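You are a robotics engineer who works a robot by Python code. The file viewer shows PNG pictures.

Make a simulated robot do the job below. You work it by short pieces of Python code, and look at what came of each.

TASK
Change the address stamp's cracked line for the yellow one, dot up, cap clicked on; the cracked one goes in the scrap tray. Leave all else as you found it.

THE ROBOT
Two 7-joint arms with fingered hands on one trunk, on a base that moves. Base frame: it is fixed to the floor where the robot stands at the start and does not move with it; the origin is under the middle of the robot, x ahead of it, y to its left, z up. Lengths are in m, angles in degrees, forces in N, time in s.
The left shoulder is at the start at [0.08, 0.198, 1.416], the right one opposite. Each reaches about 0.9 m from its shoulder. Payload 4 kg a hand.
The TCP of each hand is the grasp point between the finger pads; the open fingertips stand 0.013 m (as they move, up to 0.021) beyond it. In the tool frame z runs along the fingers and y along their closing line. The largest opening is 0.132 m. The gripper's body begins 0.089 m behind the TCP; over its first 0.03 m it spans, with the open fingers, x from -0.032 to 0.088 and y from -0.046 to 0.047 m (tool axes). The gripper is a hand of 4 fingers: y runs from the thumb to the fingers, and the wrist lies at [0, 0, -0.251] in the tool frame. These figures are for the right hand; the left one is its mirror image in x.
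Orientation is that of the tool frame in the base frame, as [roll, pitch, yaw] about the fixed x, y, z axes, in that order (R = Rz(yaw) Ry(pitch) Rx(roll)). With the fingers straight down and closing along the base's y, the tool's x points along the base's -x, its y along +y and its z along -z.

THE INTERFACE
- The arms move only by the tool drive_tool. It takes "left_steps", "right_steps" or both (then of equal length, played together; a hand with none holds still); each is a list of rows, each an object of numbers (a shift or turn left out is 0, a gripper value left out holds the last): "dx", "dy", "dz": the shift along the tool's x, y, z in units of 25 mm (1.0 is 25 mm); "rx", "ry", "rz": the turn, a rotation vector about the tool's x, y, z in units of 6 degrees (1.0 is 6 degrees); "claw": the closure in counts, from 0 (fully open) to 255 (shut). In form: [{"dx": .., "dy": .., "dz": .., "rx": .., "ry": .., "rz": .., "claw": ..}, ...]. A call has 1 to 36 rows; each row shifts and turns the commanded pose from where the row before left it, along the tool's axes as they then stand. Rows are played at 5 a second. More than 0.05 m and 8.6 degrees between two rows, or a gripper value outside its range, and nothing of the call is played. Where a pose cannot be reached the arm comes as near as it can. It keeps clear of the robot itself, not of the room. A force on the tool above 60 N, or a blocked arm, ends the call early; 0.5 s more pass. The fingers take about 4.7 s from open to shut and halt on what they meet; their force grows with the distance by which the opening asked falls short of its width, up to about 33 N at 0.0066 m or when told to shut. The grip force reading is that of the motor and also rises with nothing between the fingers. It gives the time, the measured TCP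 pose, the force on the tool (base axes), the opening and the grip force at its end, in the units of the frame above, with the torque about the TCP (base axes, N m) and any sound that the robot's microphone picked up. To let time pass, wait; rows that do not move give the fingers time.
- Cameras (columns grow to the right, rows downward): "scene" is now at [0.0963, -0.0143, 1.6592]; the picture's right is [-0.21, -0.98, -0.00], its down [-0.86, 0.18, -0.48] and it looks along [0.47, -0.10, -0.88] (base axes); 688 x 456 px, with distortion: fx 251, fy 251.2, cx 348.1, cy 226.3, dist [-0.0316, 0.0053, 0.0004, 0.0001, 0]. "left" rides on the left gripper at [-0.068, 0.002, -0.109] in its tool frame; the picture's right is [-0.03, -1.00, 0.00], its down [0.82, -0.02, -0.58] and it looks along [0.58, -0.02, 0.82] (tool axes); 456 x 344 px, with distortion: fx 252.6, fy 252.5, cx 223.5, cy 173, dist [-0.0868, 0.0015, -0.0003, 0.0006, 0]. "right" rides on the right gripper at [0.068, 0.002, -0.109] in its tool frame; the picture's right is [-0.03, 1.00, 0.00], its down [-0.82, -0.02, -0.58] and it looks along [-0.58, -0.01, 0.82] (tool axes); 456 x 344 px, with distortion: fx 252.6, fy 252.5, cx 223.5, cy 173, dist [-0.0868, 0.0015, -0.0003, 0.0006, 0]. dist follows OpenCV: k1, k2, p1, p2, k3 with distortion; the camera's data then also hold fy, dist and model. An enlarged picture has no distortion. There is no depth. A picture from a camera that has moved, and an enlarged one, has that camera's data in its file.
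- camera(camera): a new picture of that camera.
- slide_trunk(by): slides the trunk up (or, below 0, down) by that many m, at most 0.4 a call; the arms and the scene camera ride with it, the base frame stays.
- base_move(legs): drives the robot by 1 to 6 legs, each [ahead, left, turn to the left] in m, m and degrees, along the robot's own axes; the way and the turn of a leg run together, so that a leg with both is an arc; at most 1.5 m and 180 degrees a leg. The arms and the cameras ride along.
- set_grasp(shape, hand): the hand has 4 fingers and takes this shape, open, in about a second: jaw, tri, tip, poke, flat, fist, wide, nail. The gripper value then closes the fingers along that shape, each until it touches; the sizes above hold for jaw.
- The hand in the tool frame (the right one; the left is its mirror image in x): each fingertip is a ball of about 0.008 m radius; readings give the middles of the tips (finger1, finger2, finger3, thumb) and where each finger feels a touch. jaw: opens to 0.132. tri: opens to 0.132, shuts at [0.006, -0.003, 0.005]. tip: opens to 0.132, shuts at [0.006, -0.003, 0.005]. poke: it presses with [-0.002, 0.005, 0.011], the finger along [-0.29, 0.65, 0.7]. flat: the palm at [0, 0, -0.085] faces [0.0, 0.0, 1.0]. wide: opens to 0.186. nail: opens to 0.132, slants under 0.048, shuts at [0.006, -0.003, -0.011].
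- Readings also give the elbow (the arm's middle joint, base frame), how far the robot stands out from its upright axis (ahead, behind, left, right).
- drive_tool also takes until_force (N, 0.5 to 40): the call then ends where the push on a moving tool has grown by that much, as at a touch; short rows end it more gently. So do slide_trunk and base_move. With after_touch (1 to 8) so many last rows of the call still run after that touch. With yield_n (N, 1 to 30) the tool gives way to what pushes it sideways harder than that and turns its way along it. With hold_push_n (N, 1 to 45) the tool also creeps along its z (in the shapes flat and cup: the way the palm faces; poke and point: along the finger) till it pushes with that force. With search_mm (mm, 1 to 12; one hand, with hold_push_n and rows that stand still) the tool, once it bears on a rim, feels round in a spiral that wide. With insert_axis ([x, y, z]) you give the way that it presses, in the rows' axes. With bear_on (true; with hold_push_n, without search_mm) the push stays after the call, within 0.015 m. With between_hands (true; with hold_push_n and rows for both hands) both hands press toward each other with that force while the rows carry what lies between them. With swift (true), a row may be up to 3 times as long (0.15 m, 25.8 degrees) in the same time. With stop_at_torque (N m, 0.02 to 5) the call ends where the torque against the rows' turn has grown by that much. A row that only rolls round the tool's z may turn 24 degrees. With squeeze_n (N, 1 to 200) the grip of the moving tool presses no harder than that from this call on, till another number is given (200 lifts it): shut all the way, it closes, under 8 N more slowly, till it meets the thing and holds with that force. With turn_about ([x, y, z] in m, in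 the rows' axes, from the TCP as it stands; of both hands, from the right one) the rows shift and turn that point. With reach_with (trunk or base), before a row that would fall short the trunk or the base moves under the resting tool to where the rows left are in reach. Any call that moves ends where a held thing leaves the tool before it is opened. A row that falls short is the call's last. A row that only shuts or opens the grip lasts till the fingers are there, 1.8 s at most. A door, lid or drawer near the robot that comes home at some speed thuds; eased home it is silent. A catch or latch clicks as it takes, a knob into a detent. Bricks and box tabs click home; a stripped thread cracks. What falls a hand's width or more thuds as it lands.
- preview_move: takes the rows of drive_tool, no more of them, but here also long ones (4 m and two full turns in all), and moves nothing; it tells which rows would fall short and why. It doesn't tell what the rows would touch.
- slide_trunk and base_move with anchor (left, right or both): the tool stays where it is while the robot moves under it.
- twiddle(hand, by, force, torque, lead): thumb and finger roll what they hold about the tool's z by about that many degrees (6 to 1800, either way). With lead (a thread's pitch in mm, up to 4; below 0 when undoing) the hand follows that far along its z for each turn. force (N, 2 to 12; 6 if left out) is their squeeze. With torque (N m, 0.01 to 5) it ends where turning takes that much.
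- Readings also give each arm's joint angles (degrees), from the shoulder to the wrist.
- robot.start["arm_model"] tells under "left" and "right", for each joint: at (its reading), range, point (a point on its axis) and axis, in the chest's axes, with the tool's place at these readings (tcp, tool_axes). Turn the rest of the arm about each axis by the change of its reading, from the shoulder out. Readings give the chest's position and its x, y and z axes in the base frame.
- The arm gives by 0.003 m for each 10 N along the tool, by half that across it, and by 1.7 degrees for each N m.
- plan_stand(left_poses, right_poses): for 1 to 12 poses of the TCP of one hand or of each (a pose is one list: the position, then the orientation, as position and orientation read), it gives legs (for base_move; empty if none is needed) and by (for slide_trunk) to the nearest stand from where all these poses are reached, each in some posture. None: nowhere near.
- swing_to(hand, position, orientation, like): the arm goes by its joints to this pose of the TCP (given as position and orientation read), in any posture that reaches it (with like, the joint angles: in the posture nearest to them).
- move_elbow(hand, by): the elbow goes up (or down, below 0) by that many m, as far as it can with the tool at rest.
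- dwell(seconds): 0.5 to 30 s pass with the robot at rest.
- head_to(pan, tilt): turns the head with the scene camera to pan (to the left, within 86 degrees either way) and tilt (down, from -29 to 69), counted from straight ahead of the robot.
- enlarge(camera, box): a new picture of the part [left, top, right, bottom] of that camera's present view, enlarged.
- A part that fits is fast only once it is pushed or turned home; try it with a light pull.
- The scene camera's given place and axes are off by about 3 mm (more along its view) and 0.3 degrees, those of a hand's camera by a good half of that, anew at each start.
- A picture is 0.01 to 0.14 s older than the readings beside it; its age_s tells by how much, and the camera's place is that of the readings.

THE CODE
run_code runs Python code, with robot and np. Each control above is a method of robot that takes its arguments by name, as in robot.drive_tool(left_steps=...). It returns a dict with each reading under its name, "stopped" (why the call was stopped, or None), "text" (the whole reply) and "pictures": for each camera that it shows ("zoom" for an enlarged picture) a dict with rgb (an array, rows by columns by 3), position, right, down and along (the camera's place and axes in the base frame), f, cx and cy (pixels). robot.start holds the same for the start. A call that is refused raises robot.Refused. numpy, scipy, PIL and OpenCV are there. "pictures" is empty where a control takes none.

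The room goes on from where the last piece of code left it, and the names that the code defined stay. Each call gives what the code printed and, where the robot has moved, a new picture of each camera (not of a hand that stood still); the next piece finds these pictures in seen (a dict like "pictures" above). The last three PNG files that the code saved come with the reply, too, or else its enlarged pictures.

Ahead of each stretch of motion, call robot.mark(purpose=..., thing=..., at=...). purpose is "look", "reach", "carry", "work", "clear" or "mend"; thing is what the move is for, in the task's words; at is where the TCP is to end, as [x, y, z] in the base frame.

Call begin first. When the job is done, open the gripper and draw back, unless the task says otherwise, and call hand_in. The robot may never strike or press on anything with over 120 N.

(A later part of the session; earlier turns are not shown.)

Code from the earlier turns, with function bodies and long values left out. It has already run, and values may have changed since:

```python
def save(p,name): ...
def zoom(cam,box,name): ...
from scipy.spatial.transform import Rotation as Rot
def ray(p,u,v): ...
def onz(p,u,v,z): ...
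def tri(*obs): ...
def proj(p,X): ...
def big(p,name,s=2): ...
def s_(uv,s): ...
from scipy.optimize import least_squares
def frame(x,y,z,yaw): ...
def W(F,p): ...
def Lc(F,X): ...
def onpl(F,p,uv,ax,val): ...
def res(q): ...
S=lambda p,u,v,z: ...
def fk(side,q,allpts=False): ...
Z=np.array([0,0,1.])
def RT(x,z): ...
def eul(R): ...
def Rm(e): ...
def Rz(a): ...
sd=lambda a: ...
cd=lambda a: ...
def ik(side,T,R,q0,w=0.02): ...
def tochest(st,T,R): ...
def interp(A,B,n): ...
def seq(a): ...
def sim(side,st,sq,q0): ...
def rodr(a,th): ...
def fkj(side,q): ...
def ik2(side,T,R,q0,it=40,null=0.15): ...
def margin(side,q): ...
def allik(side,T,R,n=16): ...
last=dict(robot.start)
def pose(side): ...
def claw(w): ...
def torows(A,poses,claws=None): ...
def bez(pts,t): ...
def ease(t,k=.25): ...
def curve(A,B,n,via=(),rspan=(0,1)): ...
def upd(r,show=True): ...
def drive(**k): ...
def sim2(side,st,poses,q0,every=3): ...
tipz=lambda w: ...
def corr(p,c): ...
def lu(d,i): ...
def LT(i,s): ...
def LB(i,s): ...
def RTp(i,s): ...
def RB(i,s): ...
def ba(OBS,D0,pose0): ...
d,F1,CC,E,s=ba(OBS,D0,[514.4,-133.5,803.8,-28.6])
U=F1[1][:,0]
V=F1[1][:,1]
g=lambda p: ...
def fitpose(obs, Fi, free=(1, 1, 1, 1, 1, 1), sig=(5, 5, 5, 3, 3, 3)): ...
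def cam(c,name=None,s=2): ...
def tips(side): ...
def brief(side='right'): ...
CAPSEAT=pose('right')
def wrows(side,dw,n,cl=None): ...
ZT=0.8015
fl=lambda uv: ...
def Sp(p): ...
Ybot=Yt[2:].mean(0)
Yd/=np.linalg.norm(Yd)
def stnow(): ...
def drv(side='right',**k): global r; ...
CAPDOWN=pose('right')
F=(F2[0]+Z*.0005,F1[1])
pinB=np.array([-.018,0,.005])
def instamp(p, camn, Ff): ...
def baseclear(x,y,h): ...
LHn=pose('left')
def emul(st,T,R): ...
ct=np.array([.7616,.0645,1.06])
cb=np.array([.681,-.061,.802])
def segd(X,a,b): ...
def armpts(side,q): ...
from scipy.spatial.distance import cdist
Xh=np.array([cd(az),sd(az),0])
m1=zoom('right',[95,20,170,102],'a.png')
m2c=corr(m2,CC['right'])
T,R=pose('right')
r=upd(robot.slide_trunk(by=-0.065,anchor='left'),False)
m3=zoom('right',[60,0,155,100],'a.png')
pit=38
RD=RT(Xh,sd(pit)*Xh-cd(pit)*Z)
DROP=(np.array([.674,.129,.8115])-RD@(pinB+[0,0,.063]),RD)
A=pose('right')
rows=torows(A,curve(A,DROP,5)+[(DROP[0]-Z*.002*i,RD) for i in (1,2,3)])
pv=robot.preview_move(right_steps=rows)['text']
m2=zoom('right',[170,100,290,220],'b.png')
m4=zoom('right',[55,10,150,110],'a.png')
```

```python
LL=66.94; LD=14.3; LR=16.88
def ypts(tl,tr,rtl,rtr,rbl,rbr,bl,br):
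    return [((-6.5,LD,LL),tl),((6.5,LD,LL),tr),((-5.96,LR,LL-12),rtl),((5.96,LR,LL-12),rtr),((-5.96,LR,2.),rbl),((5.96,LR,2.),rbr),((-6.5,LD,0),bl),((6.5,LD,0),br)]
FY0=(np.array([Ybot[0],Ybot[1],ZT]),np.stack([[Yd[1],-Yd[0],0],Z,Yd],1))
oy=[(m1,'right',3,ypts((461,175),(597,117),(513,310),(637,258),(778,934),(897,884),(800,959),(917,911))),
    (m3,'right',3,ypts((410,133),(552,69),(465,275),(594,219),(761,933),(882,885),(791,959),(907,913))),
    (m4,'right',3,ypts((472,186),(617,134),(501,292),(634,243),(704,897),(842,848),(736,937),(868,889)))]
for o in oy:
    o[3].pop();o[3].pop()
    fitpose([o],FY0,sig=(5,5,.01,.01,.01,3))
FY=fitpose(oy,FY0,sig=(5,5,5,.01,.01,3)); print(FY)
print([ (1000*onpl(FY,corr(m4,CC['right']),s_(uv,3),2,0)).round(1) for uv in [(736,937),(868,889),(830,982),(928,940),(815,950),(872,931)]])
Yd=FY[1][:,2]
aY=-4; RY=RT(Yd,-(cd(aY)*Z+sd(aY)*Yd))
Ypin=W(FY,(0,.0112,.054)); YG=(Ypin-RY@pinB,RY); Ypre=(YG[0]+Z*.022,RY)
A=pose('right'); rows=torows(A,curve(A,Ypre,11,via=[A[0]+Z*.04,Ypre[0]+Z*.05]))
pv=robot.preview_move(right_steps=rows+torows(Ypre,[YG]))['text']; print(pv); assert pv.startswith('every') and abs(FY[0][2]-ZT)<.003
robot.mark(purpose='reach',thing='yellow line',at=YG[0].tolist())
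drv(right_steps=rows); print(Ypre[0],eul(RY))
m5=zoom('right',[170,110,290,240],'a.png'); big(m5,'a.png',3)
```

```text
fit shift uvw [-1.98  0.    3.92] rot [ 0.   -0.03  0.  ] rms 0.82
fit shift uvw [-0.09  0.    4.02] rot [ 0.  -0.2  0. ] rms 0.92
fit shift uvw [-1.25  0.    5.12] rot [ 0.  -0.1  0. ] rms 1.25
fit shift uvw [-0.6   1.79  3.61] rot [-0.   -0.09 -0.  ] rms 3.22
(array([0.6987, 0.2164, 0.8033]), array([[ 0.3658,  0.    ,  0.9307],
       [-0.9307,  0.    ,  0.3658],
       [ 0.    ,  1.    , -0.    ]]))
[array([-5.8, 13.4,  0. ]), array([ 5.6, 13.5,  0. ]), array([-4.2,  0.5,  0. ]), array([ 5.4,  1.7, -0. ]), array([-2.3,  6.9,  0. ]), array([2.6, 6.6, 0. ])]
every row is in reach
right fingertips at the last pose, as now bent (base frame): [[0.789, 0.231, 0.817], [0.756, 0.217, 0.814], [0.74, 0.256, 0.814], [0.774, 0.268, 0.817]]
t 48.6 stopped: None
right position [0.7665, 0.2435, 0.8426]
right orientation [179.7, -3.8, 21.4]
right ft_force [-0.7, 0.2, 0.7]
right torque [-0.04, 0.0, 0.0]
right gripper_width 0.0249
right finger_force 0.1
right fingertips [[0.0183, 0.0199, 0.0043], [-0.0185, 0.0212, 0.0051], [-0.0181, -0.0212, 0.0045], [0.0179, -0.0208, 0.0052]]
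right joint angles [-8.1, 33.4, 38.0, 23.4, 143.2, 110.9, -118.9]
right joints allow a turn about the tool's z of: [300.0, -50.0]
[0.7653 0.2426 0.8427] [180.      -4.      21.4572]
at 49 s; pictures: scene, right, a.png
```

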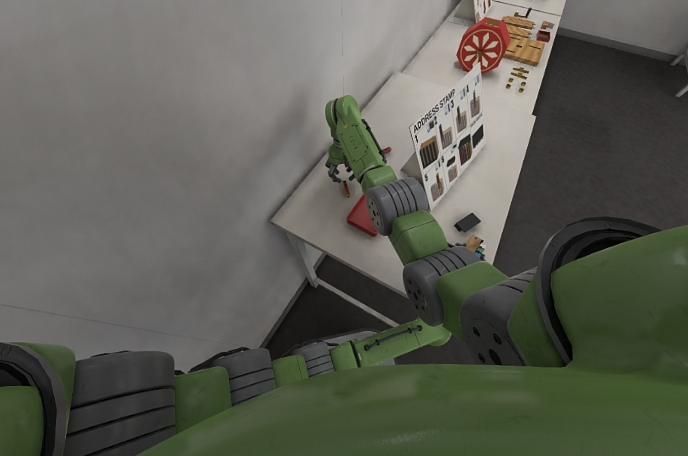

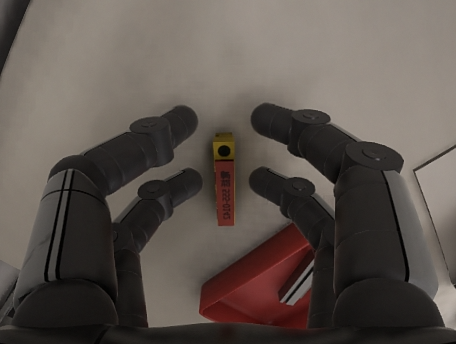

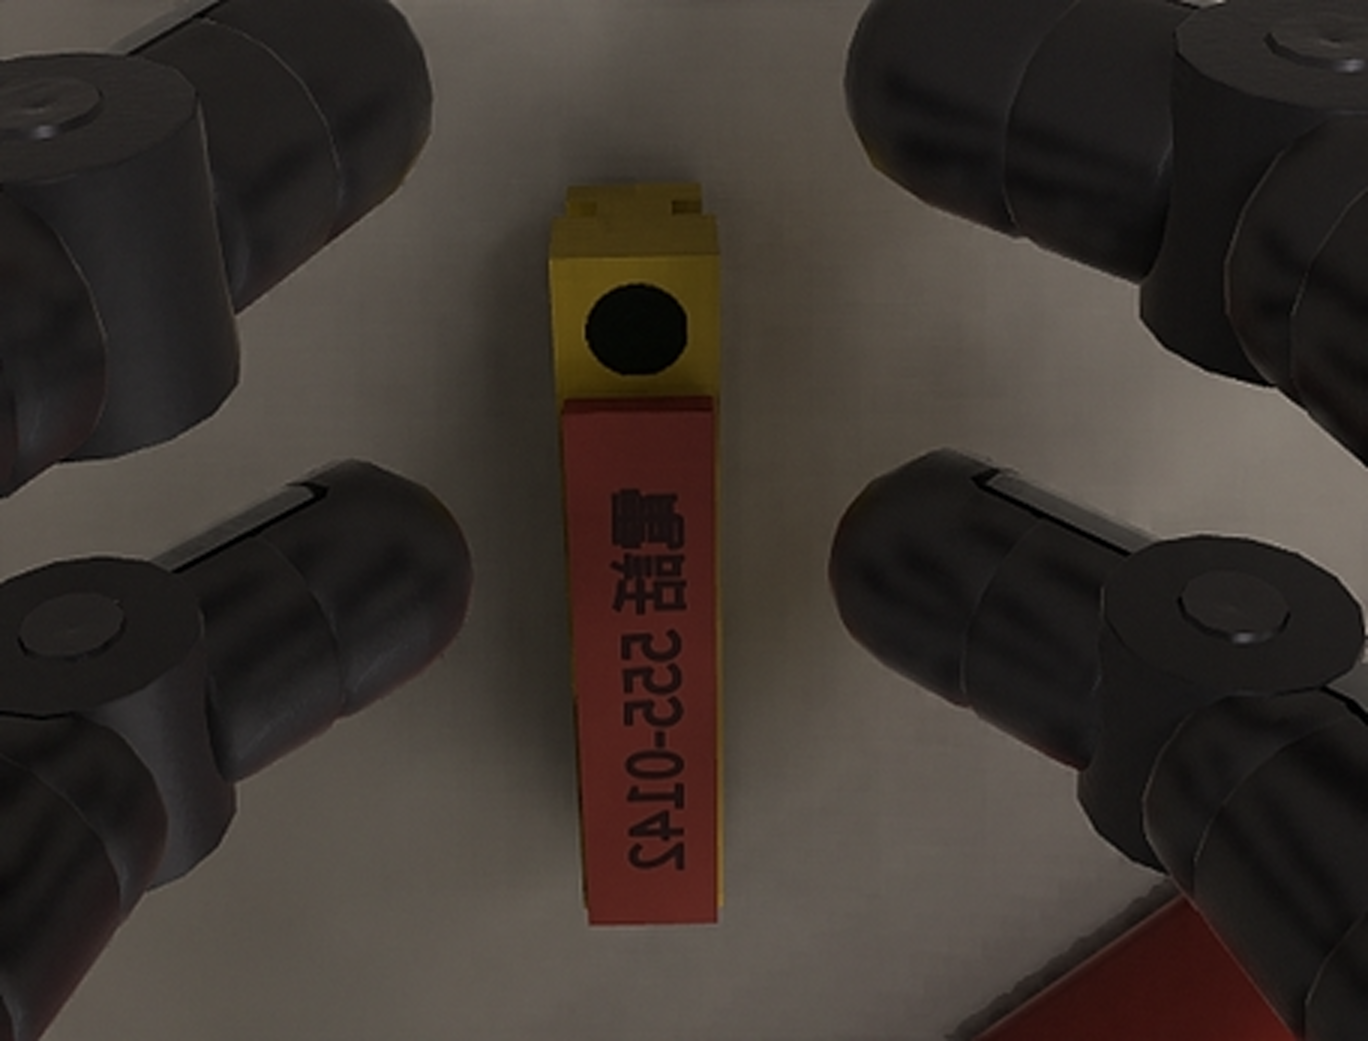

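```python
# camera mounts in tool frame, from replies whose picture and readings belong together
def mount(rep,side):
    p=rep['pictures'][side]; T=np.array(rep[side+'_position']); R=Rm(rep[side+'_orientation'])
    return R.T@(p['position']-T),R.T@np.stack([p['right'],p['down'],p['along']],1)
print(mount(robot.start,'right')); 
ms=[mount(robot.start,'right')]
if 'right' in r['pictures']: ms.append(mount(r,'right')); print(ms[-1])
MT={'right':(np.mean([m[0] for m in ms],0),np.mean([m[1] for m in ms],0)),'left':mount(robot.start,'left')}
def attool(p,side,ps=None):
    T,R=ps or pose(side); q=dict(p); q['position']=T+R@MT[side][0]; q['right'],q['down'],q['along']=(R@MT[side][1]).T; return q
m5t=attool(m5,'right'); print(m5t['position']-m5['position'])
o5=(m5t,'right',3,[((-6.5,LD,LL),(548,258)),((6.5,LD,LL),(721,254)),((-5.96,LR,LL-12),(562,414)),((5.96,LR,LL-12),(714,410)),((-5.96,LR,2.),(589,924)),((5.96,LR,2.),(717,921)),((-5.55,0,LL),(568,186)),((5.55,0,LL),(701,183))])
FYb=fitpose([o5],(FY[0]*[1,1,0]+Z*ZT,FY[1]),sig=(5,5,.01,.01,.01,3))
FYc=fitpose([o5],FY,sig=(5,5,5,.2,.2,3))
T,R=pose('right')
for f_ in (FYb,FYc): print(f_[0],1000*Lc(f_,T+R@pinB))
q=corr(m5t,CC['right']); print(proj(q,tips('right'))*3+1)
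```

```text
(array([ 0.0684,  0.0023, -0.1083]), array([[-0.0263, -0.815 , -0.5789],
       [ 0.9997, -0.0225, -0.0137],
       [-0.0018, -0.5791,  0.8153]]))
[0.0007 0.0004 0.0003]
fit shift uvw [-0.26  0.    3.22] rot [-0.   -0.27  0.  ] rms 0.65
fit shift uvw [-0.25 -1.4   3.43] rot [-0.13 -0.27 -0.01] rms 0.48
[0.7017 0.218  0.8015] [-0.2328 34.9185 52.0184]
[0.7018 0.2181 0.802 ] [-0.232  34.5583 51.7806]
[[953.0877  87.8905]
 [937.2965 570.356 ]
 [337.4859 584.5732]
 [276.9826 106.2933]]
at 49 s; pictures: none, as the robot has not moved
```

```python
A=pose('right'); B=(A[0]+Yd*.0025-Z*.0228,Rz(-.2)@A[1])
drv(right_steps=torows(A,curve(A,B,5),claw(.019)),until_force=2.5)
print(1000*Lc(FYb,tips('right')))
assert r['stopped'] is None
drv(right_steps=[dict(claw=255)]*4,squeeze_n=30)
m6=zoom('right',[180,150,275,275],'a.png'); big(m6,'a.png',3)
m7=zoom('scene',[325,160,365,205],'b.png')
```

```text
t 50.2 stopped: None
right position [0.7677, 0.2433, 0.8205]
right orientation [179.7, -3.9, 21.5]
right ft_force [0.0, 0.8, 0.0]
right torque [0.0, 0.01, 0.01]
right gripper_width 0.0184
right finger_force 0.1
right fingertips [[0.0188, 0.0178, 0.006], [-0.0181, 0.0162, 0.0046], [-0.0169, -0.0171, 0.0058], [0.0178, -0.0174, 0.0049]]
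right joint angles [-8.1, 34.8, 33.5, 23.4, 145.4, 106.5, -116.7]
right joints allow a turn about the tool's z of: [290.0, -60.0]
[[ 18.022   14.3867  89.9495]
 [ 16.6163  13.2646  53.0321]
 [-16.6835  11.9751  54.141 ]
 [-17.177   15.2322  88.6973]]
t 52.1 stopped: None
right position [0.7677, 0.2432, 0.8206]
right orientation [179.7, -3.9, 21.5]
right ft_force [0.6, 0.8, -0.1]
right mean force [0.23, 0.01, 0.06]
right torque [-0.02, 0.01, 0.03]
right gripper_width 0.0039
right finger_force 27.0
right fingertips [[0.0176, 0.0052, 0.0027], [-0.0185, 0.0127, 0.0059], [-0.0174, -0.0109, 0.0063], [0.018, -0.0066, 0.0034]]
right touch [None, [-0.0182, 0.0066, 0.0065], [-0.0178, -0.0061, 0.0062], None]
right joint angles [-8.1, 34.8, 33.5, 23.5, 145.4, 106.5, -116.7]
right joints allow a turn about the tool's z of: [290.0, -60.0]
at 52 s; pictures: scene, right, a.png, b.png
```

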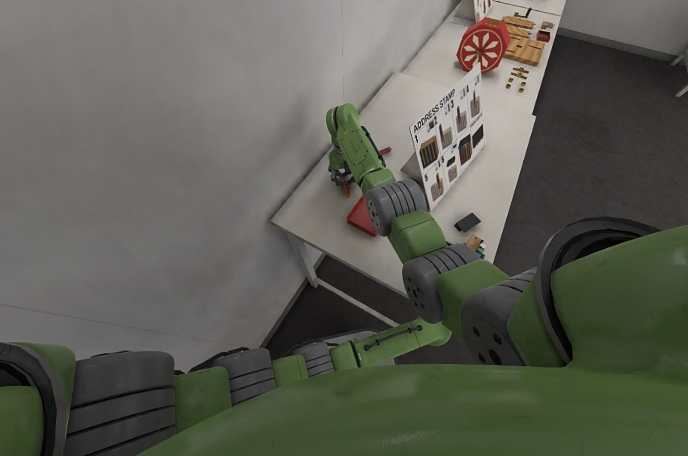

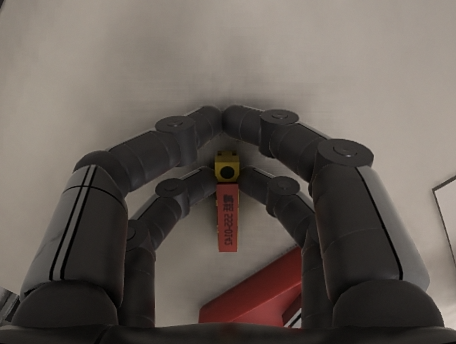

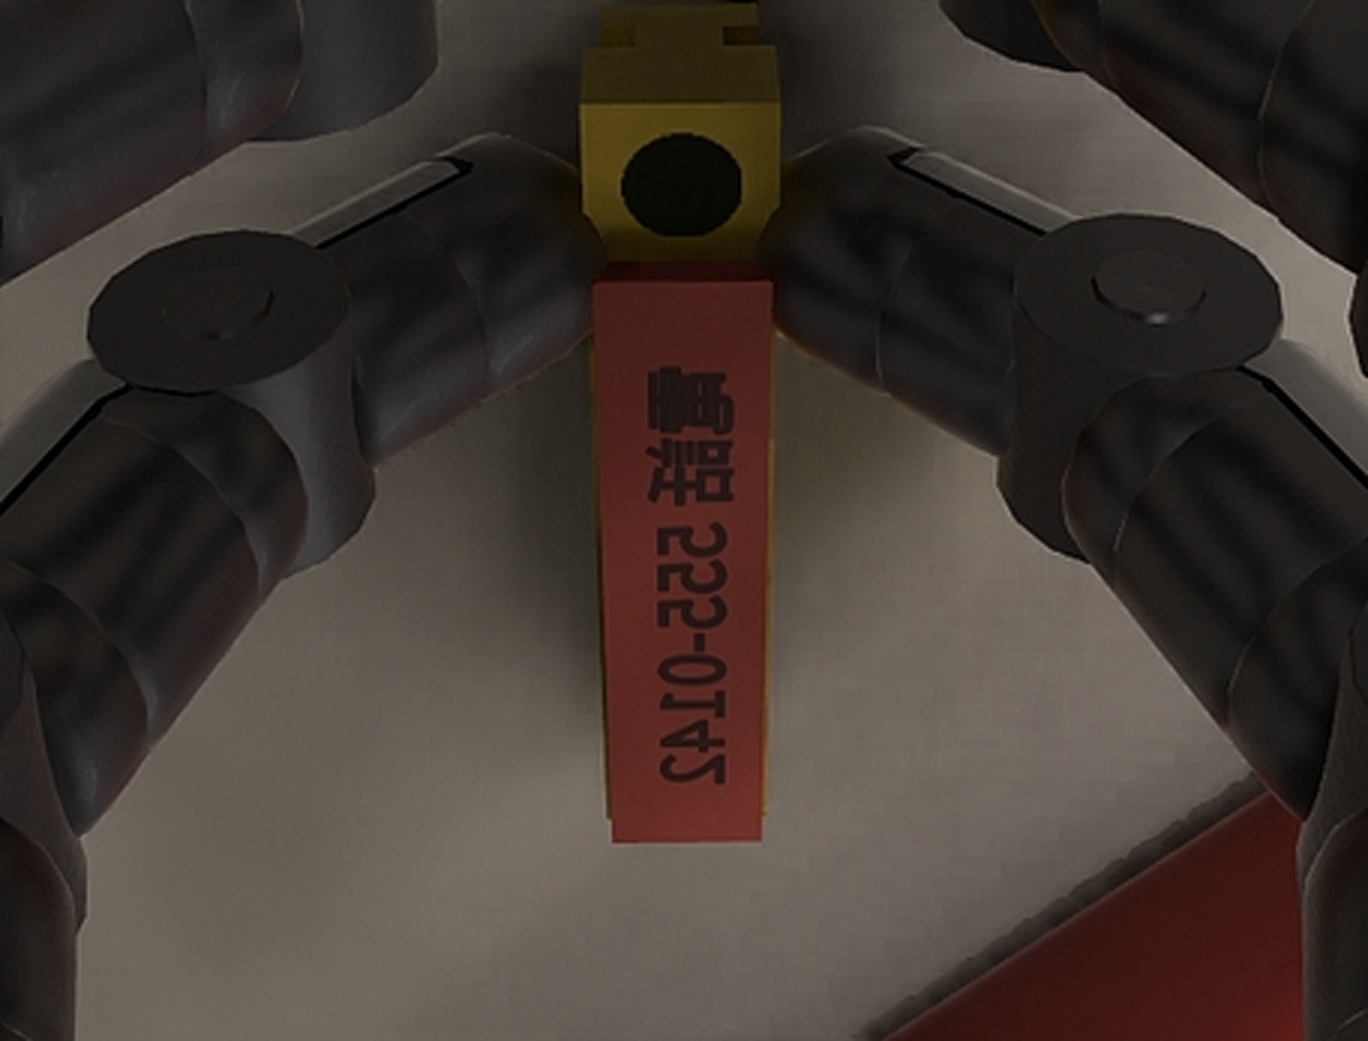

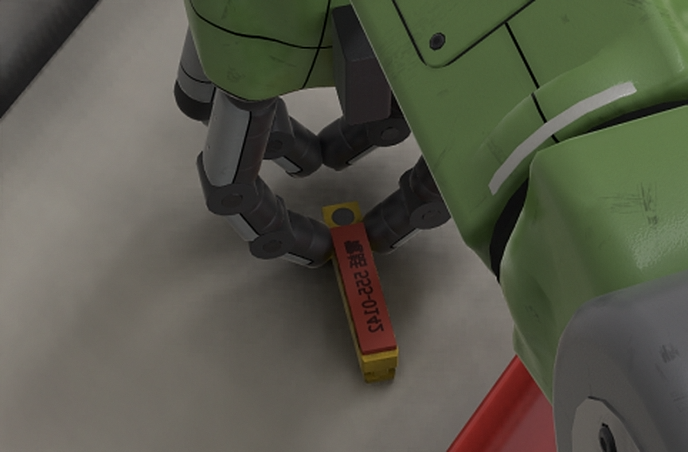

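```python
m6t=attool(m6,'right')
o6=(m6t,'right',3,[((-6.5,LD,LL),(580,103)),((6.5,LD,LL),(781,102)),((-5.96,LR,LL-12),(593,283)),((5.96,LR,LL-12),(772,282)),((-5.96,LR,2.),(613,842)),((5.96,LR,2.),(762,841)),((-5.55,0,LL),(602,5)),((5.55,0,LL),(757,4))])
FYg=fitpose([o6],FYc,sig=(5,5,2,.3,.3,3))
def intool(Fw): T,R=pose('right'); return (R.T@(Fw[0]-T),R.T@Fw[1])
YT=intool(FYg); print(YT)
def toolfor(Fw,FT): R=Fw[1]@FT[1].T; return (Fw[0]-R@FT[0],R)
def linegoal(Fs,h,du=0,dv=0): return (W(Fs,(.06195+du,.02735+dv,(d.h+h)/1000)),Fs[1])
INS=toolfor(linegoal(F,10),YT); INS2=toolfor(linegoal(F,-30),YT)
qLn=np.array(last['left_joint angles'])
for st in [(0,0,0,1.265),(0,0,0,1.33),(.02,.025,4,1.265),(.02,.025,4,1.33),(.04,.05,8,1.265),(.04,.05,8,1.33),(.06,.075,12,1.33)]:
    q1,e1=ik2('right',*tochest(st,*INS),np.array([33,13,19,33,126,-115,13.])); q2,e2=ik2('right',*tochest(st,*INS2),q1)
    q3,e3=ik2('right',*tochest(st,*CAPDOWN),np.array([2,26,20,44,45,-95,80.])); q4,e4=ik2('right',*tochest(st,*CAPSEAT),q3)
    ql,el=ik2('left',*tochest(st,*LHn),qLn)
    print(st,'\n ins',q1.round(0),round(e1,1),q2.round(0),round(e2,1),'\n cap',q3.round(0),round(e3,1),q4.round(0),round(e4,1),'\n left',ql.round(0),round(el,1))
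```

```text
fit shift uvw [ 2.13  0.76 -0.91] rot [-0.23 -0.57 -0.12] rms 0.57
(array([-0.0722,  0.0009,  0.0129]), array([[-0.0152,  0.0743,  0.9971],
       [ 0.9999,  0.003 ,  0.015 ],
       [ 0.0019, -0.9972,  0.0743]]))
(0, 0, 0, 1.265) 
 ins [  33.   -3.   39.   49.  133. -117.   34.] 0.0 [  33.    1.   33.   43.  133. -117.   27.] 0.0 
 cap [ 11. -14.  81.   2.  71. -42. 172.] 155.9 [ 18. -21.  95.   2.  69. -76. 172.] 152.1 
 left [-47.  -1.   0.  86. 101.  21. -20.] 0.0
(0, 0, 0, 1.33) 
 ins [  33.    5.   28.   40.  132. -118.   22.] 0.0 [  33.   13.   19.   32.  132. -118.   14.] 0.0 
 cap [ 11.   4.  56.   2.  71. -42. 172.] 137.8 [ 16. -27.  95.   2.  64. -66. 172.] 125.8 
 left [-47.   4.  -1.  71.  62.  22.  21.] 0.0
(0.02, 0.025, 4, 1.265) 
 ins [  43.   -6.   41.   50.  138. -126.   40.] 0.0 [  43.   -1.   35.   44.  137. -127.   33.] 0.0 
 cap [ 19. -27.  94.   2.  69. -44. 172.] 149.4 [ 27. -21.  95.   2.  70. -84. 172.] 152.3 
 left [-55.   3.  -1.  83.  97.  26. -17.] 0.0
(0.02, 0.025, 4, 1.33) 
 ins [  43.    2.   30.   41.  136. -127.   28.] 0.0 [  43.   10.   22.   33.  134. -127.   20.] 0.0 
 cap [ 19. -12.  73.   2.  68. -44. 172.] 133.5 [ 25. -27.  95.   2.  65. -74. 172.] 122.6 
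 left [-55.   7.  -1.  66.  63.  27.  18.] 0.0
(0.04, 0.05, 8, 1.265) 
 ins [  54.   -7.   44.   48.  145. -137.   47.] 0.0 [  54.   -3.   39.   42.  143. -138.   40.] 0.0 
 cap [  18.   17.   18.   75.   56. -124.  -95.] 0.0 [  21.  -15.   57.   76.   79. -149.  -95.] 0.0 
 left [-62.   7.  -1.  79.  93.  30. -14.] 0.0
(0.04, 0.05, 8, 1.33) 
 ins [  54.    1.   33.   39.  141. -138.   35.] 0.0 [  54.    9.   24.   32.  138. -137.   26.] 0.0 
 cap [  18.   18.   12.   70.   48. -109. -105.] 0.0 [  21.   -4.   29.   90.   72. -141. -103.] 0.0 
 left [-62.  11.  -1.  61.  63.  31.  17.] 0.0
(0.06, 0.075, 12, 1.33) 
 ins [  64.    0.   39.   31.  148. -151.   42.] 0.0 [  64.    9.   28.   25.  143. -149.   32.] 0.0 
 cap [  27.   12.   14.   76.   51. -113. -107.] 0.0 [  31.  -11.   35.   91.   75. -144. -107.] 0.0 
 left [-69.  16.  -1.  55.  62.  35.  18.] 0.0
at 52 s; pictures: none, as the robot has not moved
```

```python
st3=(.02,.025,4,1.265); sN=(.1026,.1222,20.5,1.265)
def ride(s0,s1,T,R): t,r_=tochest(s0,T,R); Q=Rz(s1[2]); return (Q@t+np.array([s1[0],s1[1],s1[3]]),Q@r_)
def toworld(st,X): return X@Rz(st[2]).T+np.array([st[0]+.003,st[1],st[3]])
HP2=np.array([[.088,0,-.09],[.088,0,-.12],[.018,0,.013],[-.072,0,.013],[.03,.055,-.04],[.03,-.055,-.04],[-.03,.055,-.04],[-.03,-.055,-.04]])
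lcam=LHn[0]+LHn[1]@[-.068,0,-.109]
def cardd(X):
    e_=np.array([.843,-.538,0]); a=np.clip((X-cb)@e_,0,.41); return segd(X-np.outer(a,e_),cb,ct)
def stampd(X): tp=Lc(F,X); return np.linalg.norm(tp-np.clip(tp,[0,0,0],[.073,.045,.072]),axis=1)
def report(T,R,st,q):
    X=T+HP2@R.T; Ap=toworld(st,armpts('right',q))[:40]
    print(T.round(3),q.round(0),'card',cardd(X).min().round(3),cardd(Ap).min().round(3),'stamp',stampd(X).min().round(3),'lcam',np.linalg.norm(X-lcam,axis=1).min().round(3))
pit=28; RU=RT(Yd,sd(pit)*Yd-cd(pit)*Z); UP=(np.array([.655,.14,.985]),RU)
A=pose('right'); lift=curve(A,UP,12,via=[A[0]+Z*.09],rspan=(.2,1))
q=np.array(last['right_joint angles'])
for p_ in lift[1::2]:
    q,e=ik2('right',*tochest(stnow(),*p_),q); report(*p_,sN,q)
print('arms',cdist(armpts('left',qLn),armpts('right',q)).min())
for t in np.linspace(0,1,6):
    s=tuple(np.array(sN)*(1-t)+np.array(st3)*t); report(*ride(sN,s,*UP),s,q)
PRE=(INS[0]+V*.05+Z*.045,INS[1])
q1,e1=ik2('right',*tochest(st3,*PRE),np.array([33,-10,50,45,126,-115,35.])); print(q1,e1)
for t in np.linspace(0,1,11):
    qq=q*(1-t)+q1*t; T_,R_,_,_=fkj('right',qq); report(toworld(st3,T_),Rz(st3[2])@R_,st3,qq)
print(robot.preview_move(right_steps=torows(A,lift))['text'])
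```

```text
[0.767 0.243 0.834] [  -8.   35.   31.   28.  143.  111. -119.] card 0.188 0.159 stamp 0.393 lcam 0.437
[0.759 0.235 0.869] [  -8.   28.   42.   32.  139.  119. -123.] card 0.164 0.162 stamp 0.384 lcam 0.421
[0.74  0.217 0.907] [  -7.   12.   57.   43.  135.  124. -127.] card 0.133 0.152 stamp 0.361 lcam 0.393
[0.709 0.189 0.942] [  -6.   -5.   70.   56.  133.  127. -130.] card 0.103 0.158 stamp 0.327 lcam 0.353
[0.671 0.155 0.974] [  -4.  -19.   72.   77.  130.  132. -136.] card 0.077 0.19 stamp 0.29 lcam 0.305
[0.655 0.14  0.985] [  -3.  -24.   71.   87.  130.  134. -138.] card 0.082 0.209 stamp 0.275 lcam 0.286
arms 0.14569904230864691
[0.655 0.14  0.985] [  -3.  -24.   71.   87.  130.  134. -138.] card 0.082 0.209 stamp 0.275 lcam 0.286
[0.639 0.089 0.985] [  -3.  -24.   71.   87.  130.  134. -138.] card 0.086 0.221 stamp 0.229 lcam 0.24
[0.62  0.038 0.985] [  -3.  -24.   71.   87.  130.  134. -138.] card 0.095 0.244 stamp 0.181 lcam 0.19
[ 0.6   -0.014  0.985] [  -3.  -24.   71.   87.  130.  134. -138.] card 0.112 0.274 stamp 0.134 lcam 0.142
[ 0.578 -0.064  0.985] [  -3.  -24.   71.   87.  130.  134. -138.] card 0.145 0.308 stamp 0.094 lcam 0.096
[ 0.555 -0.115  0.985] [  -3.  -24.   71.   87.  130.  134. -138.] card 0.187 0.346 stamp 0.072 lcam 0.061
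[  50.1435   -9.5802   56.2054   41.5713  145.9837 -137.4664   50.7903] 2.288783399261119e-13
[ 0.555 -0.114  0.985] [  -3.  -24.   71.   87.  130.  134. -138.] card 0.186 0.346 stamp 0.072 lcam 0.062
[ 0.619 -0.214  1.002] [   2.  -22.   69.   82.  131.  106. -119.] card 0.213 0.342 stamp 0.073 lcam 0.166
[ 0.666 -0.296  1.044] [   7.  -21.   68.   78.  133.   79. -100.] card 0.252 0.353 stamp 0.155 lcam 0.255
[ 0.696 -0.35   1.097] [ 13. -20.  66.  73. 134.  52. -81.] card 0.294 0.371 stamp 0.243 lcam 0.33
[ 0.71  -0.374  1.149] [ 18. -18.  65.  69. 136.  25. -62.] card 0.326 0.39 stamp 0.296 lcam 0.379
[ 0.71  -0.371  1.185] [ 23. -17.  63.  64. 138.  -2. -43.] card 0.343 0.406 stamp 0.321 lcam 0.392
[ 0.696 -0.347  1.198] [ 29. -15.  62.  60. 139. -29. -25.] card 0.343 0.418 stamp 0.314 lcam 0.377
[ 0.67  -0.313  1.183] [ 34. -14.  61.  55. 141. -56.  -6.] card 0.323 0.427 stamp 0.277 lcam 0.33
[ 0.632 -0.28   1.139] [ 39. -12.  59.  51. 143. -83.  13.] card 0.289 0.434 stamp 0.219 lcam 0.26
[ 0.584 -0.257  1.071] [  45.  -11.   58.   46.  144. -110.   32.] card 0.261 0.441 stamp 0.146 lcam 0.186
[ 0.528 -0.251  0.984] [  50.  -10.   56.   42.  146. -137.   51.] card 0.252 0.456 stamp 0.051 lcam 0.144
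every row is in reach
right fingertips at the last pose, as now bent (base frame): [[0.672, 0.142, 0.99], [0.646, 0.123, 0.97], [0.638, 0.145, 0.97], [0.668, 0.153, 0.989]]
at 52 s; pictures: scene
```

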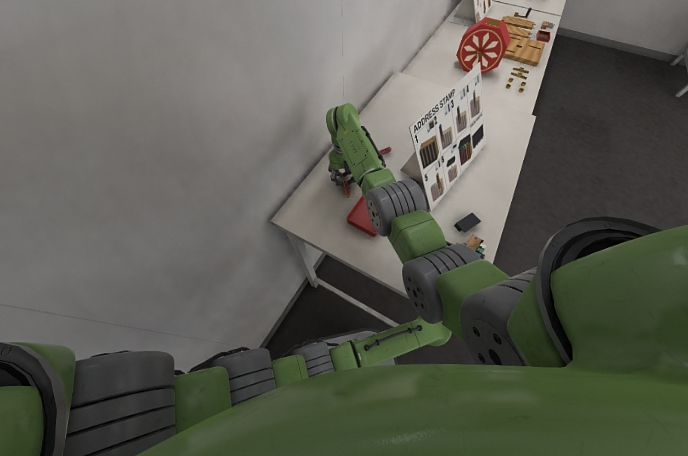

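```python
def Rpa(pit,az): h=np.array([cd(az),sd(az),0]); return RT(cd(pit)*h+sd(pit)*Z,sd(pit)*h-cd(pit)*Z)
UP=(np.array([.665,.155,.985]),Rpa(32,5))
A=pose('right'); lift=curve(A,UP,12,via=[A[0]+Z*.09],rspan=(.2,1))
q=np.array(last['right_joint angles'])
for p_ in lift[1::2]:
    q,e=ik2('right',*tochest(stnow(),*p_),q); report(*p_,sN,q)
print('arms',cdist(armpts('left',qLn),armpts('right',q)).min())
for t in np.linspace(0,1,4):
    s=tuple(np.array(sN)*(1-t)+np.array(st3)*t); report(*ride(sN,s,*UP),s,q)
qL3,_=ik2('left',*tochest(st3,*LHn),qLn)
SA=(np.array([.575,-.30,.96]),Rpa(78,-28))
for p_ in curve(ride(sN,st3,*UP),SA,10)[1::2]:
    q,e=ik2('right',*tochest(st3,*p_),q); report(*p_,st3,q); print('   ',cdist(armpts('left',qL3),armpts('right',q)).min())
for SB in [(np.array([.56,-.28,.985]),Rpa(92,20)),(np.array([.55,-.27,.985]),Rpa(94,35)),PRE]:
    q1,e1=ik2('right',*tochest(st3,*SB),np.r_[q[:5],-60,q[6]+40]); print(q1,e1)
    for t in np.linspace(0,1,6):
        qq=q*(1-t)+q1*t; T_,R_,_,_=fkj('right',qq); report(toworld(st3,T_),Rz(st3[2])@R_,st3,qq)
```

```text
[0.767 0.243 0.834] [  -8.   35.   31.   28.  143.  111. -119.] card 0.188 0.159 stamp 0.394 lcam 0.438
[0.76  0.236 0.869] [  -8.   28.   42.   32.  139.  118. -122.] card 0.165 0.164 stamp 0.385 lcam 0.423
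[0.742 0.221 0.907] [  -9.   12.   56.   44.  133.  123. -121.] card 0.139 0.161 stamp 0.363 lcam 0.395
[0.714 0.197 0.942] [ -10.   -4.   67.   57.  129.  125. -118.] card 0.105 0.174 stamp 0.334 lcam 0.356
[0.68  0.168 0.974] [ -11.  -18.   71.   76.  123.  127. -116.] card 0.087 0.206 stamp 0.301 lcam 0.313
[0.665 0.155 0.985] [ -11.  -23.   70.   84.  121.  127. -115.] card 0.093 0.223 stamp 0.288 lcam 0.295
arms 0.14567615523976277
[0.665 0.155 0.985] [ -11.  -23.   70.   84.  121.  127. -115.] card 0.093 0.223 stamp 0.288 lcam 0.295
[0.638 0.069 0.985] [ -11.  -23.   70.   84.  121.  127. -115.] card 0.088 0.233 stamp 0.213 lcam 0.219
[ 0.606 -0.018  0.985] [ -11.  -23.   70.   84.  121.  127. -115.] card 0.109 0.271 stamp 0.145 lcam 0.151
[ 0.569 -0.103  0.985] [ -11.  -23.   70.   84.  121.  127. -115.] card 0.175 0.324 stamp 0.078 lcam 0.082
[ 0.569 -0.124  0.982] [ -10.  -25.   66.   90.  123.  120. -111.] card 0.185 0.331 stamp 0.061 lcam 0.082
    0.16072706726771838
[ 0.571 -0.175  0.976] [  -6.  -30.   55.  102.  127.  100. -100.] card 0.208 0.348 stamp 0.04 lcam 0.105
    0.14963230510763031
[ 0.573 -0.228  0.969] [ -1. -32.  44. 109. 131.  77. -87.] card 0.221 0.357 stamp 0.03 lcam 0.122
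    0.15616259275690753
[ 0.574 -0.279  0.963] [  5. -32.  33. 111. 131.  54. -71.] card 0.239 0.36 stamp 0.066 lcam 0.149
    0.17011370145053467
[ 0.575 -0.3    0.96 ] [  8. -31.  29. 110. 129.  44. -63.] card 0.248 0.359 stamp 0.068 lcam 0.165
    0.17366736990859125
[ 47.2959 -26.1323  34.1175  92.9482 107.5595 -74.7517  32.2317] 0.0
[ 0.578 -0.3    0.96 ] [  8. -31.  29. 110. 129.  44. -63.] card 0.247 0.359 stamp 0.068 lcam 0.167
[ 0.591 -0.328  1.026] [ 16. -30.  30. 106. 125.  20. -44.] card 0.289 0.377 stamp 0.134 lcam 0.215
[ 0.594 -0.328  1.069] [ 24. -29.  31. 103. 120.  -3. -25.] card 0.31 0.395 stamp 0.169 lcam 0.233
[ 0.593 -0.31   1.077] [ 32. -28.  32. 100. 116. -27.  -6.] card 0.309 0.409 stamp 0.167 lcam 0.221
[ 0.585 -0.29   1.047] [ 39. -27.  33.  96. 112. -51.  13.] card 0.286 0.423 stamp 0.136 lcam 0.185
[ 0.563 -0.28   0.985] [ 47. -26.  34.  93. 108. -75.  32.] card 0.261 0.44 stamp 0.076 lcam 0.144
[ 50.7863 -15.7375  30.8896  84.5555 122.231  -97.5097  39.0043] 3.554447978966673e-13
[ 0.578 -0.3    0.96 ] [  8. -31.  29. 110. 129.  44. -63.] card 0.247 0.359 stamp 0.068 lcam 0.167
[ 0.604 -0.323  1.032] [ 17. -28.  29. 105. 128.  16. -43.] card 0.284 0.371 stamp 0.14 lcam 0.221
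[ 0.611 -0.317  1.079] [ 25. -25.  30. 100. 126. -12. -22.] card 0.302 0.388 stamp 0.177 lcam 0.24
[ 0.606 -0.295  1.087] [ 34. -22.  30.  95. 125. -41.  -2.] card 0.296 0.405 stamp 0.174 lcam 0.223
[ 0.588 -0.274  1.053] [ 42. -19.  31.  90. 124. -69.  19.] card 0.27 0.423 stamp 0.14 lcam 0.18
[ 0.553 -0.27   0.985] [ 51. -16.  31.  85. 122. -98.  39.] card 0.254 0.451 stamp 0.063 lcam 0.141
[  50.1434    0.9145   28.027    67.2478  147.5136 -136.1369   58.1811] 1.2412670766236365e-13
[ 0.578 -0.3    0.96 ] [  8. -31.  29. 110. 129.  44. -63.] card 0.247 0.359 stamp 0.068 lcam 0.167
[ 0.626 -0.304  1.042] [ 17. -24.  29. 101. 133.   8. -39.] card 0.267 0.356 stamp 0.152 lcam 0.228
[ 0.636 -0.281  1.099] [ 25. -18.  29.  93. 136. -28. -15.] card 0.272 0.367 stamp 0.196 lcam 0.246
[ 0.615 -0.25   1.11 ] [ 33. -12.  28.  84. 140. -64.  10.] card 0.258 0.387 stamp 0.193 lcam 0.218
[ 0.575 -0.232  1.069] [  42.   -5.   28.   76.  144. -100.   34.] card 0.243 0.414 stamp 0.14 lcam 0.162
[ 0.528 -0.251  0.984] [  50.    1.   28.   67.  148. -136.   58.] card 0.252 0.456 stamp 0.051 lcam 0.144
at 52 s; pictures: none, as the robot has not moved
```

```python
robot.mark(purpose='carry',thing='yellow line',at=INS[0].tolist())
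drv(right_steps=torows(pose('right'),lift))
m8=zoom('right',[180,150,275,275],'a.png'); big(m8,'a.png',3)
```

```text
t 55.0 stopped: None
right position [0.6629, 0.1556, 0.9836]
right orientation [-179.5, -32.1, 4.8]
right ft_force [0.1, -0.1, 0.4]
right torque [-0.02, -0.03, -0.04]
right gripper_width 0.0102
right finger_force 28.7
right fingertips [[0.0179, 0.0066, 0.0025], [-0.0185, 0.0127, 0.0059], [-0.0174, -0.0109, 0.0063], [0.0181, -0.011, 0.0035]]
right touch [None, [-0.0181, 0.0081, 0.0059], [-0.0178, -0.0052, 0.0065], None]
right joint angles [-11.6, -30.4, 80.9, 76.7, 124.8, 120.8, -109.8]
right joints allow a turn about the tool's z of: [310.0, -60.0]
at 55 s; pictures: scene, right, a.png
```

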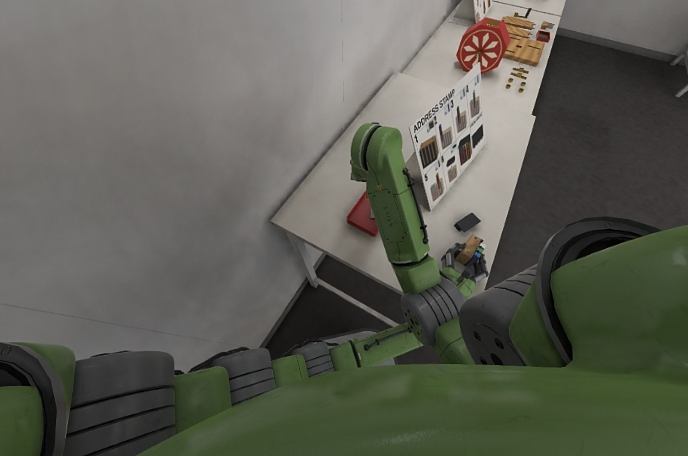

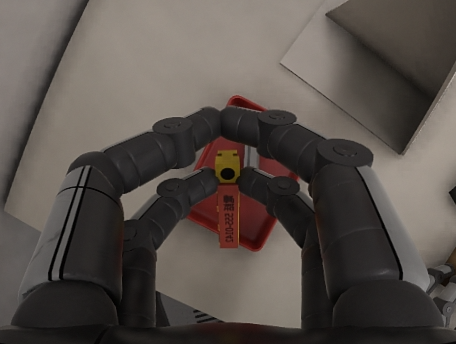

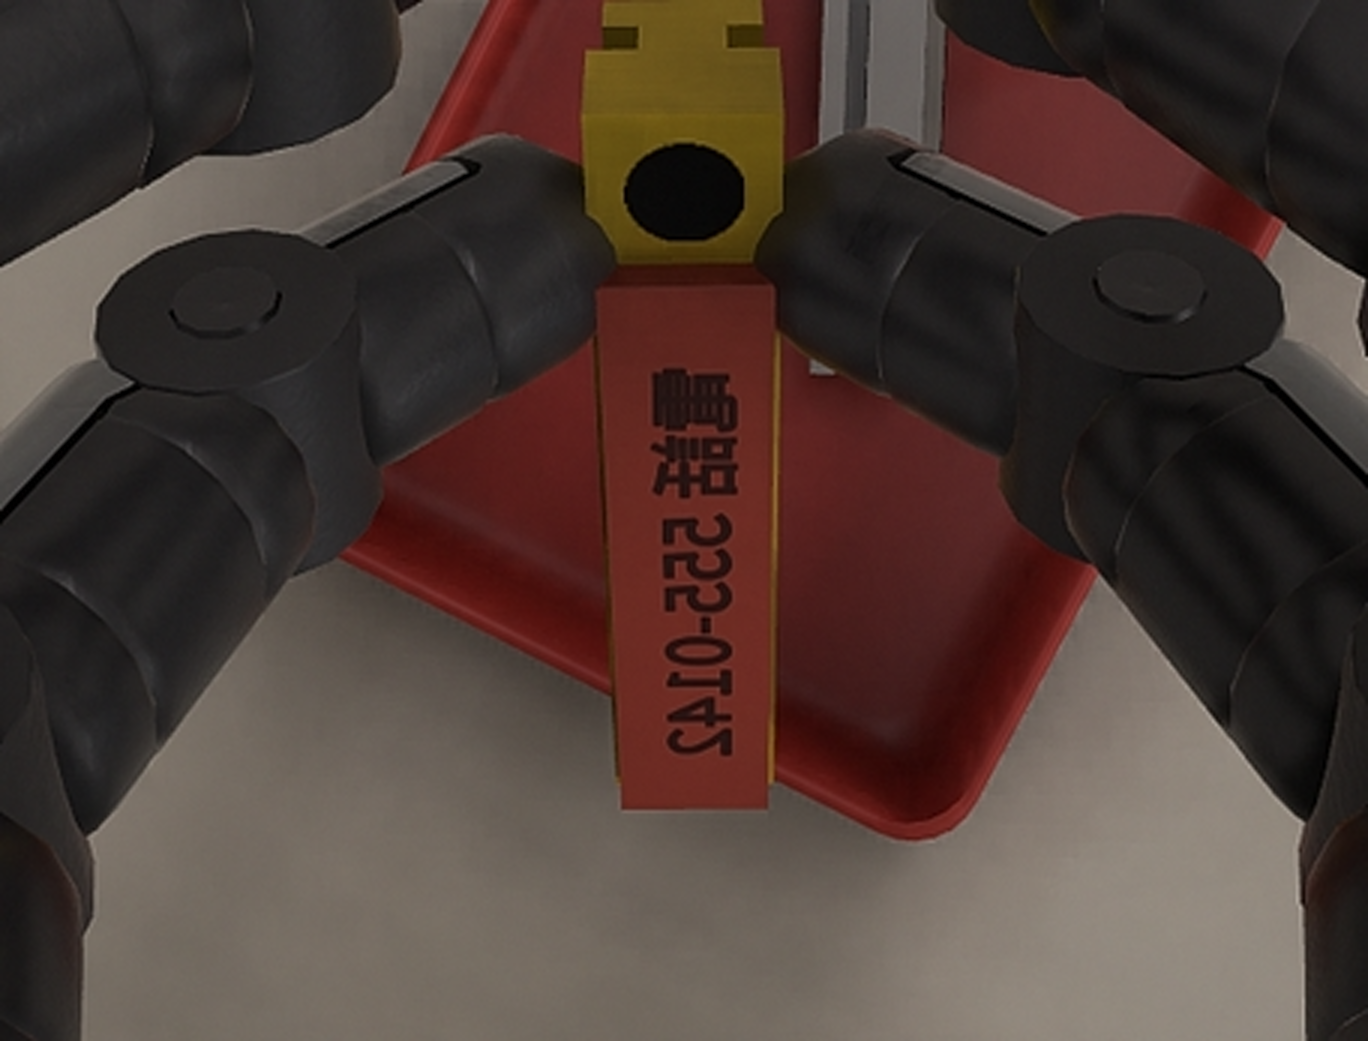

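```python
r=upd(robot.base_move(legs=[[-.1017,-.0778,-16.5]],anchor='left'),False); print(r['stopped'],r['robot x, y, heading']); brief('right'); brief('left')
assert r['stopped'] is None and r['right_touch'][1] is not None
SA=(np.array([.575,-.29,.965]),Rpa(78,-32))
A=pose('right'); rows=torows(A,curve(A,SA,9))
pv=robot.preview_move(right_steps=rows)['text']; print(pv); assert pv.startswith('every')
drv(right_steps=rows)
m8=zoom('right',[180,145,275,270],'a.png'); big(m8,'a.png',3)
```

```text
None [0.0221, 0.0251, 4.0]
right position [0.5672, -0.1028, 0.9835]
right orientation [-179.6, -32.0, -11.8]
right ft_force [0.4, -0.2, -0.9]
right torque [0.01, 0.02, 0.0]
right gripper_width 0.0103
right finger_force 27.6
right fingertips [[0.018, 0.004, 0.0005], [-0.0185, 0.0127, 0.0059], [-0.0174, -0.0109, 0.0063], [0.018, -0.0067, 0.0007]]
right touch [None, [-0.0179, 0.0067, 0.0064], [-0.0181, -0.0059, 0.0061], None]
right joint angles [-11.6, -30.5, 81.0, 76.7, 124.7, 120.9, -109.9]
left position [0.5269, -0.1639, 0.8347]
left orientation [179.3, 80.8, 150.8]
left ft_force [0.3, -1.2, -0.4]
left torque [-0.02, 0.03, -0.01]
left gripper_width 0.0412
left finger_force 26.2
left fingertips [[-0.0184, 0.0271, 0.0039], [0.0184, 0.0277, 0.0032], [0.0181, -0.0273, 0.0042], [-0.0188, -0.027, 0.0043]]
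left touch [[-0.0179, 0.0217, 0.0045], [0.0182, 0.0221, 0.0036], [0.0184, -0.0222, 0.005], [-0.0183, -0.0226, 0.0046]]
left joint angles [-55.2, 1.3, 2.1, 82.7, 97.1, 26.9, -18.2]
every row is in reach
right fingertips at the last pose, as now bent (base frame): [[0.578, -0.294, 0.983], [0.57, -0.3, 0.947], [0.582, -0.281, 0.947], [0.583, -0.285, 0.983]]
t 63.4 stopped: None
right position [0.5763, -0.2884, 0.9658]
right orientation [179.1, -78.1, -30.7]
right ft_force [-0.5, -0.1, -0.4]
right torque [0.0, 0.03, 0.0]
right gripper_width 0.0103
right finger_force 3.0
right fingertips [[0.018, 0.004, 0.0005], [-0.0185, 0.0127, 0.0059], [-0.0185, -0.0099, 0.0061], [0.018, -0.0067, 0.0007]]
right touch [None, [-0.0181, 0.0078, 0.006], [-0.0173, -0.0046, 0.0056], None]
right joint angles [2.7, -37.4, 42.0, 101.7, 115.7, 50.1, -53.5]
right joints allow a turn about the tool's z of: [230.0, -140.0]
at 64 s; pictures: scene, right, a.png
```

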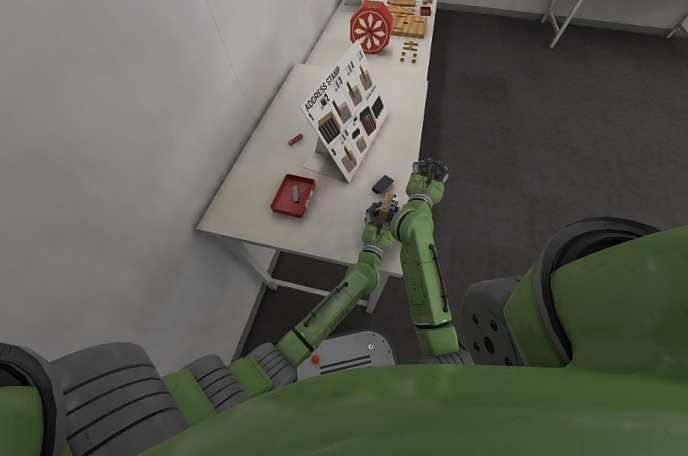

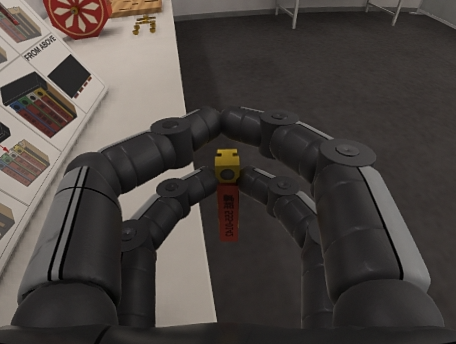

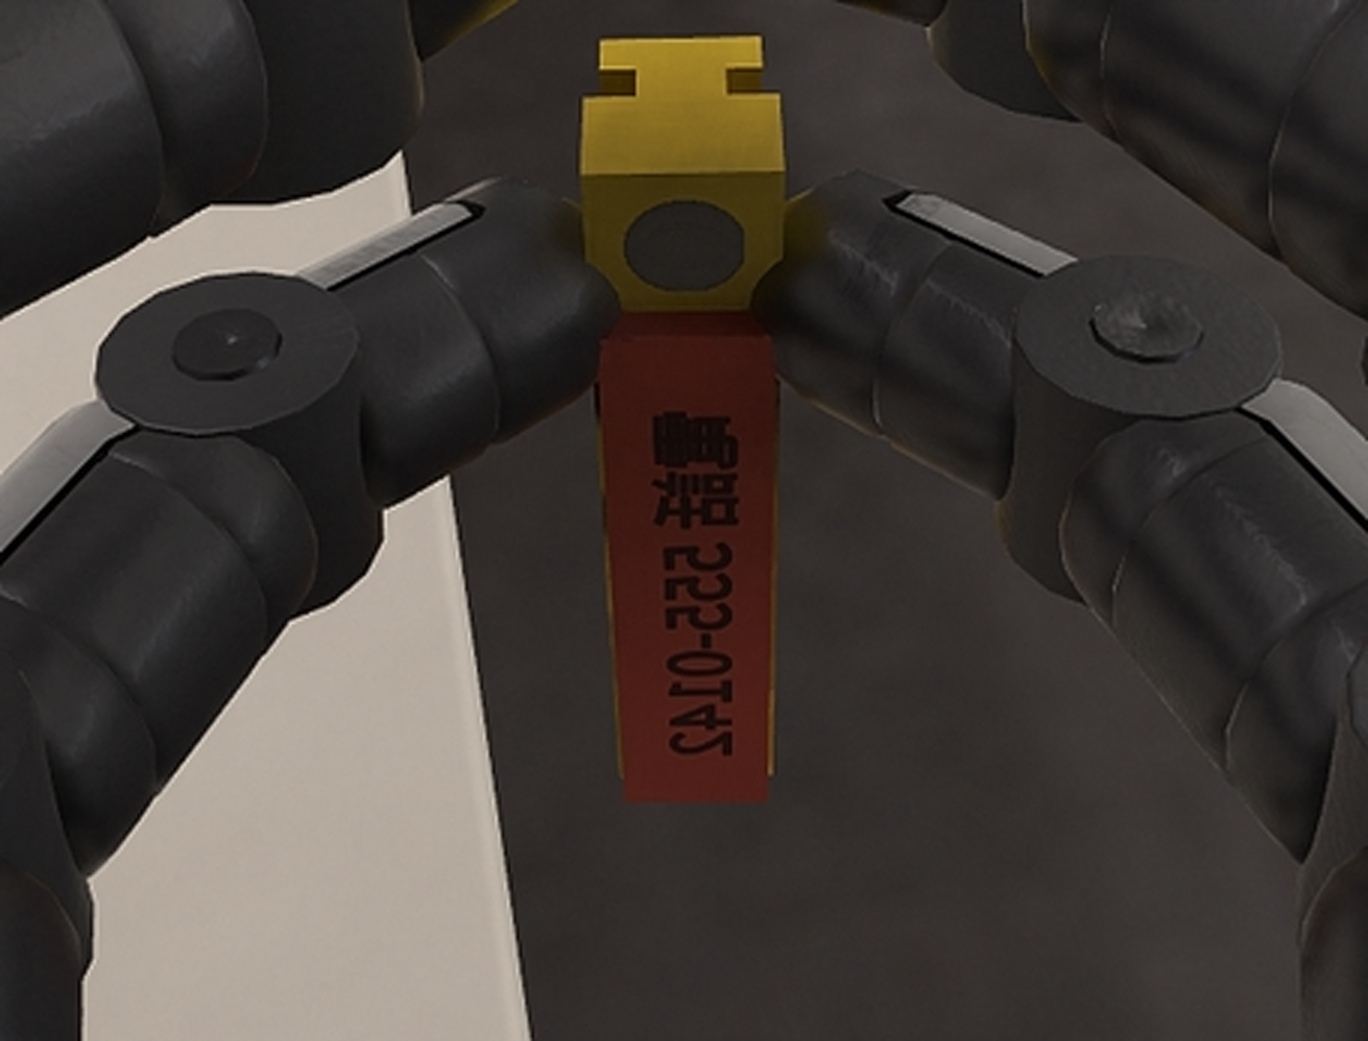

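```python
def fitline(p,pts,FT,side='right',s=3,sig=(3,3,3,20,20,20)):
    T,R=pose('right'); Fi=(T+R@FT[0],R@FT[1]); q=corr(attool(p,side),CC[side]); c=W(Fi,(0,.011,.054))
    def mk(x):
        Q=Rot.from_rotvec(np.radians(x[3:])).as_matrix(); return (c+Q@(Fi[0]-c)+x[:3]/1000,Q@Fi[1])
    X0=np.array([a for a,_ in pts])/1000; uv=np.array([s_(u,s) for _,u in pts])
    f=lambda x: np.r_[((proj(q,W(mk(x),X0))-uv)/p['f']/.0007).ravel(),x/np.array(sig)]
    so=least_squares(f,np.zeros(6)); print('line shift',(so.x[:3]@Fi[1]).round(2),'rot',(so.x[3:]@Fi[1]).round(2),'rms',np.sqrt(np.mean(so.fun[:-6]**2)).round(2)); return intool(mk(so.x))
def lp(tl,tr,rbl,rbr,fl_,fr,bl,br):
    return [((-6.5,LD,LL),tl),((6.5,LD,LL),tr),((-5.96,LR,2.),rbl),((5.96,LR,2.),rbr),((-5.55,0,LL),fl_),((5.55,0,LL),fr),((-6.5,6.35,LL),bl),((6.5,6.35,LL),br)]
YT2=fitline(m8,lp((580,176),(786,172),(624,802),(768,801),(600,40),(762,36),(583,97),(779,92)),YT)
INS=toolfor(linegoal(F,10),YT2); print(INS[0],INS[1][:,2])
q=np.array(last['right_joint angles']); sN=stnow()
SB=(INS[0]+V*.04+Z*.04+U*.01,Rz(-20)@INS[1])
q1,e1=ik2('right',*tochest(sN,*SB),np.r_[45,-15,45,65,125,-100,35.]); print(q1,e1)
for t in np.linspace(0,1,9):
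    qq=q*(1-t)+q1*t; T_,R_,_,_=fkj('right',qq); report(toworld(st3,T_),Rz(st3[2])@R_,st3,qq)
print(ik2('right',*tochest(sN,*INS),q1))
pl=cam('left','a.png')
```

```text
line shift [0.23 0.72 0.38] rot [10.1   0.67 -0.24] rms 0.64
[ 0.5504 -0.2036  0.9398] [ 0.4727  0.8753 -0.1016]
[  49.9937  -25.2088   52.0368   74.6555  118.245  -107.886    46.0422] 7.850462293418876e-14
[ 0.575 -0.289  0.968] [  3. -37.  42. 102. 116.  50. -54.] card 0.242 0.351 stamp 0.074 lcam 0.162
[ 0.602 -0.298  1.018] [  9. -36.  43.  98. 116.  30. -41.] card 0.259 0.355 stamp 0.123 lcam 0.201
[ 0.618 -0.295  1.059] [ 15. -34.  45.  95. 116.  11. -29.] card 0.272 0.363 stamp 0.161 lcam 0.226
[ 0.626 -0.284  1.087] [ 20. -33.  46.  92. 117.  -9. -16.] card 0.278 0.373 stamp 0.182 lcam 0.235
[ 0.625 -0.268  1.098] [ 26. -31.  47.  88. 117. -29.  -4.] card 0.274 0.385 stamp 0.187 lcam 0.229
[ 0.616 -0.251  1.092] [ 32. -30.  48.  85. 117. -49.   9.] card 0.261 0.399 stamp 0.175 lcam 0.207
[ 0.599 -0.24   1.068] [ 38. -28.  50.  81. 118. -68.  21.] card 0.248 0.414 stamp 0.146 lcam 0.176
[ 0.574 -0.237  1.029] [ 44. -27.  51.  78. 118. -88.  34.] card 0.242 0.433 stamp 0.093 lcam 0.142
[ 0.54  -0.246  0.98 ] [  50.  -25.   52.   75.  118. -108.   46.] card 0.251 0.456 stamp 0.049 lcam 0.124
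(array([  43.457 ,   -8.9888,   45.7909,   55.9251,  129.3574, -126.5217,   46.312 ]), np.float64(0.0))
at 66 s; pictures: a.png
```

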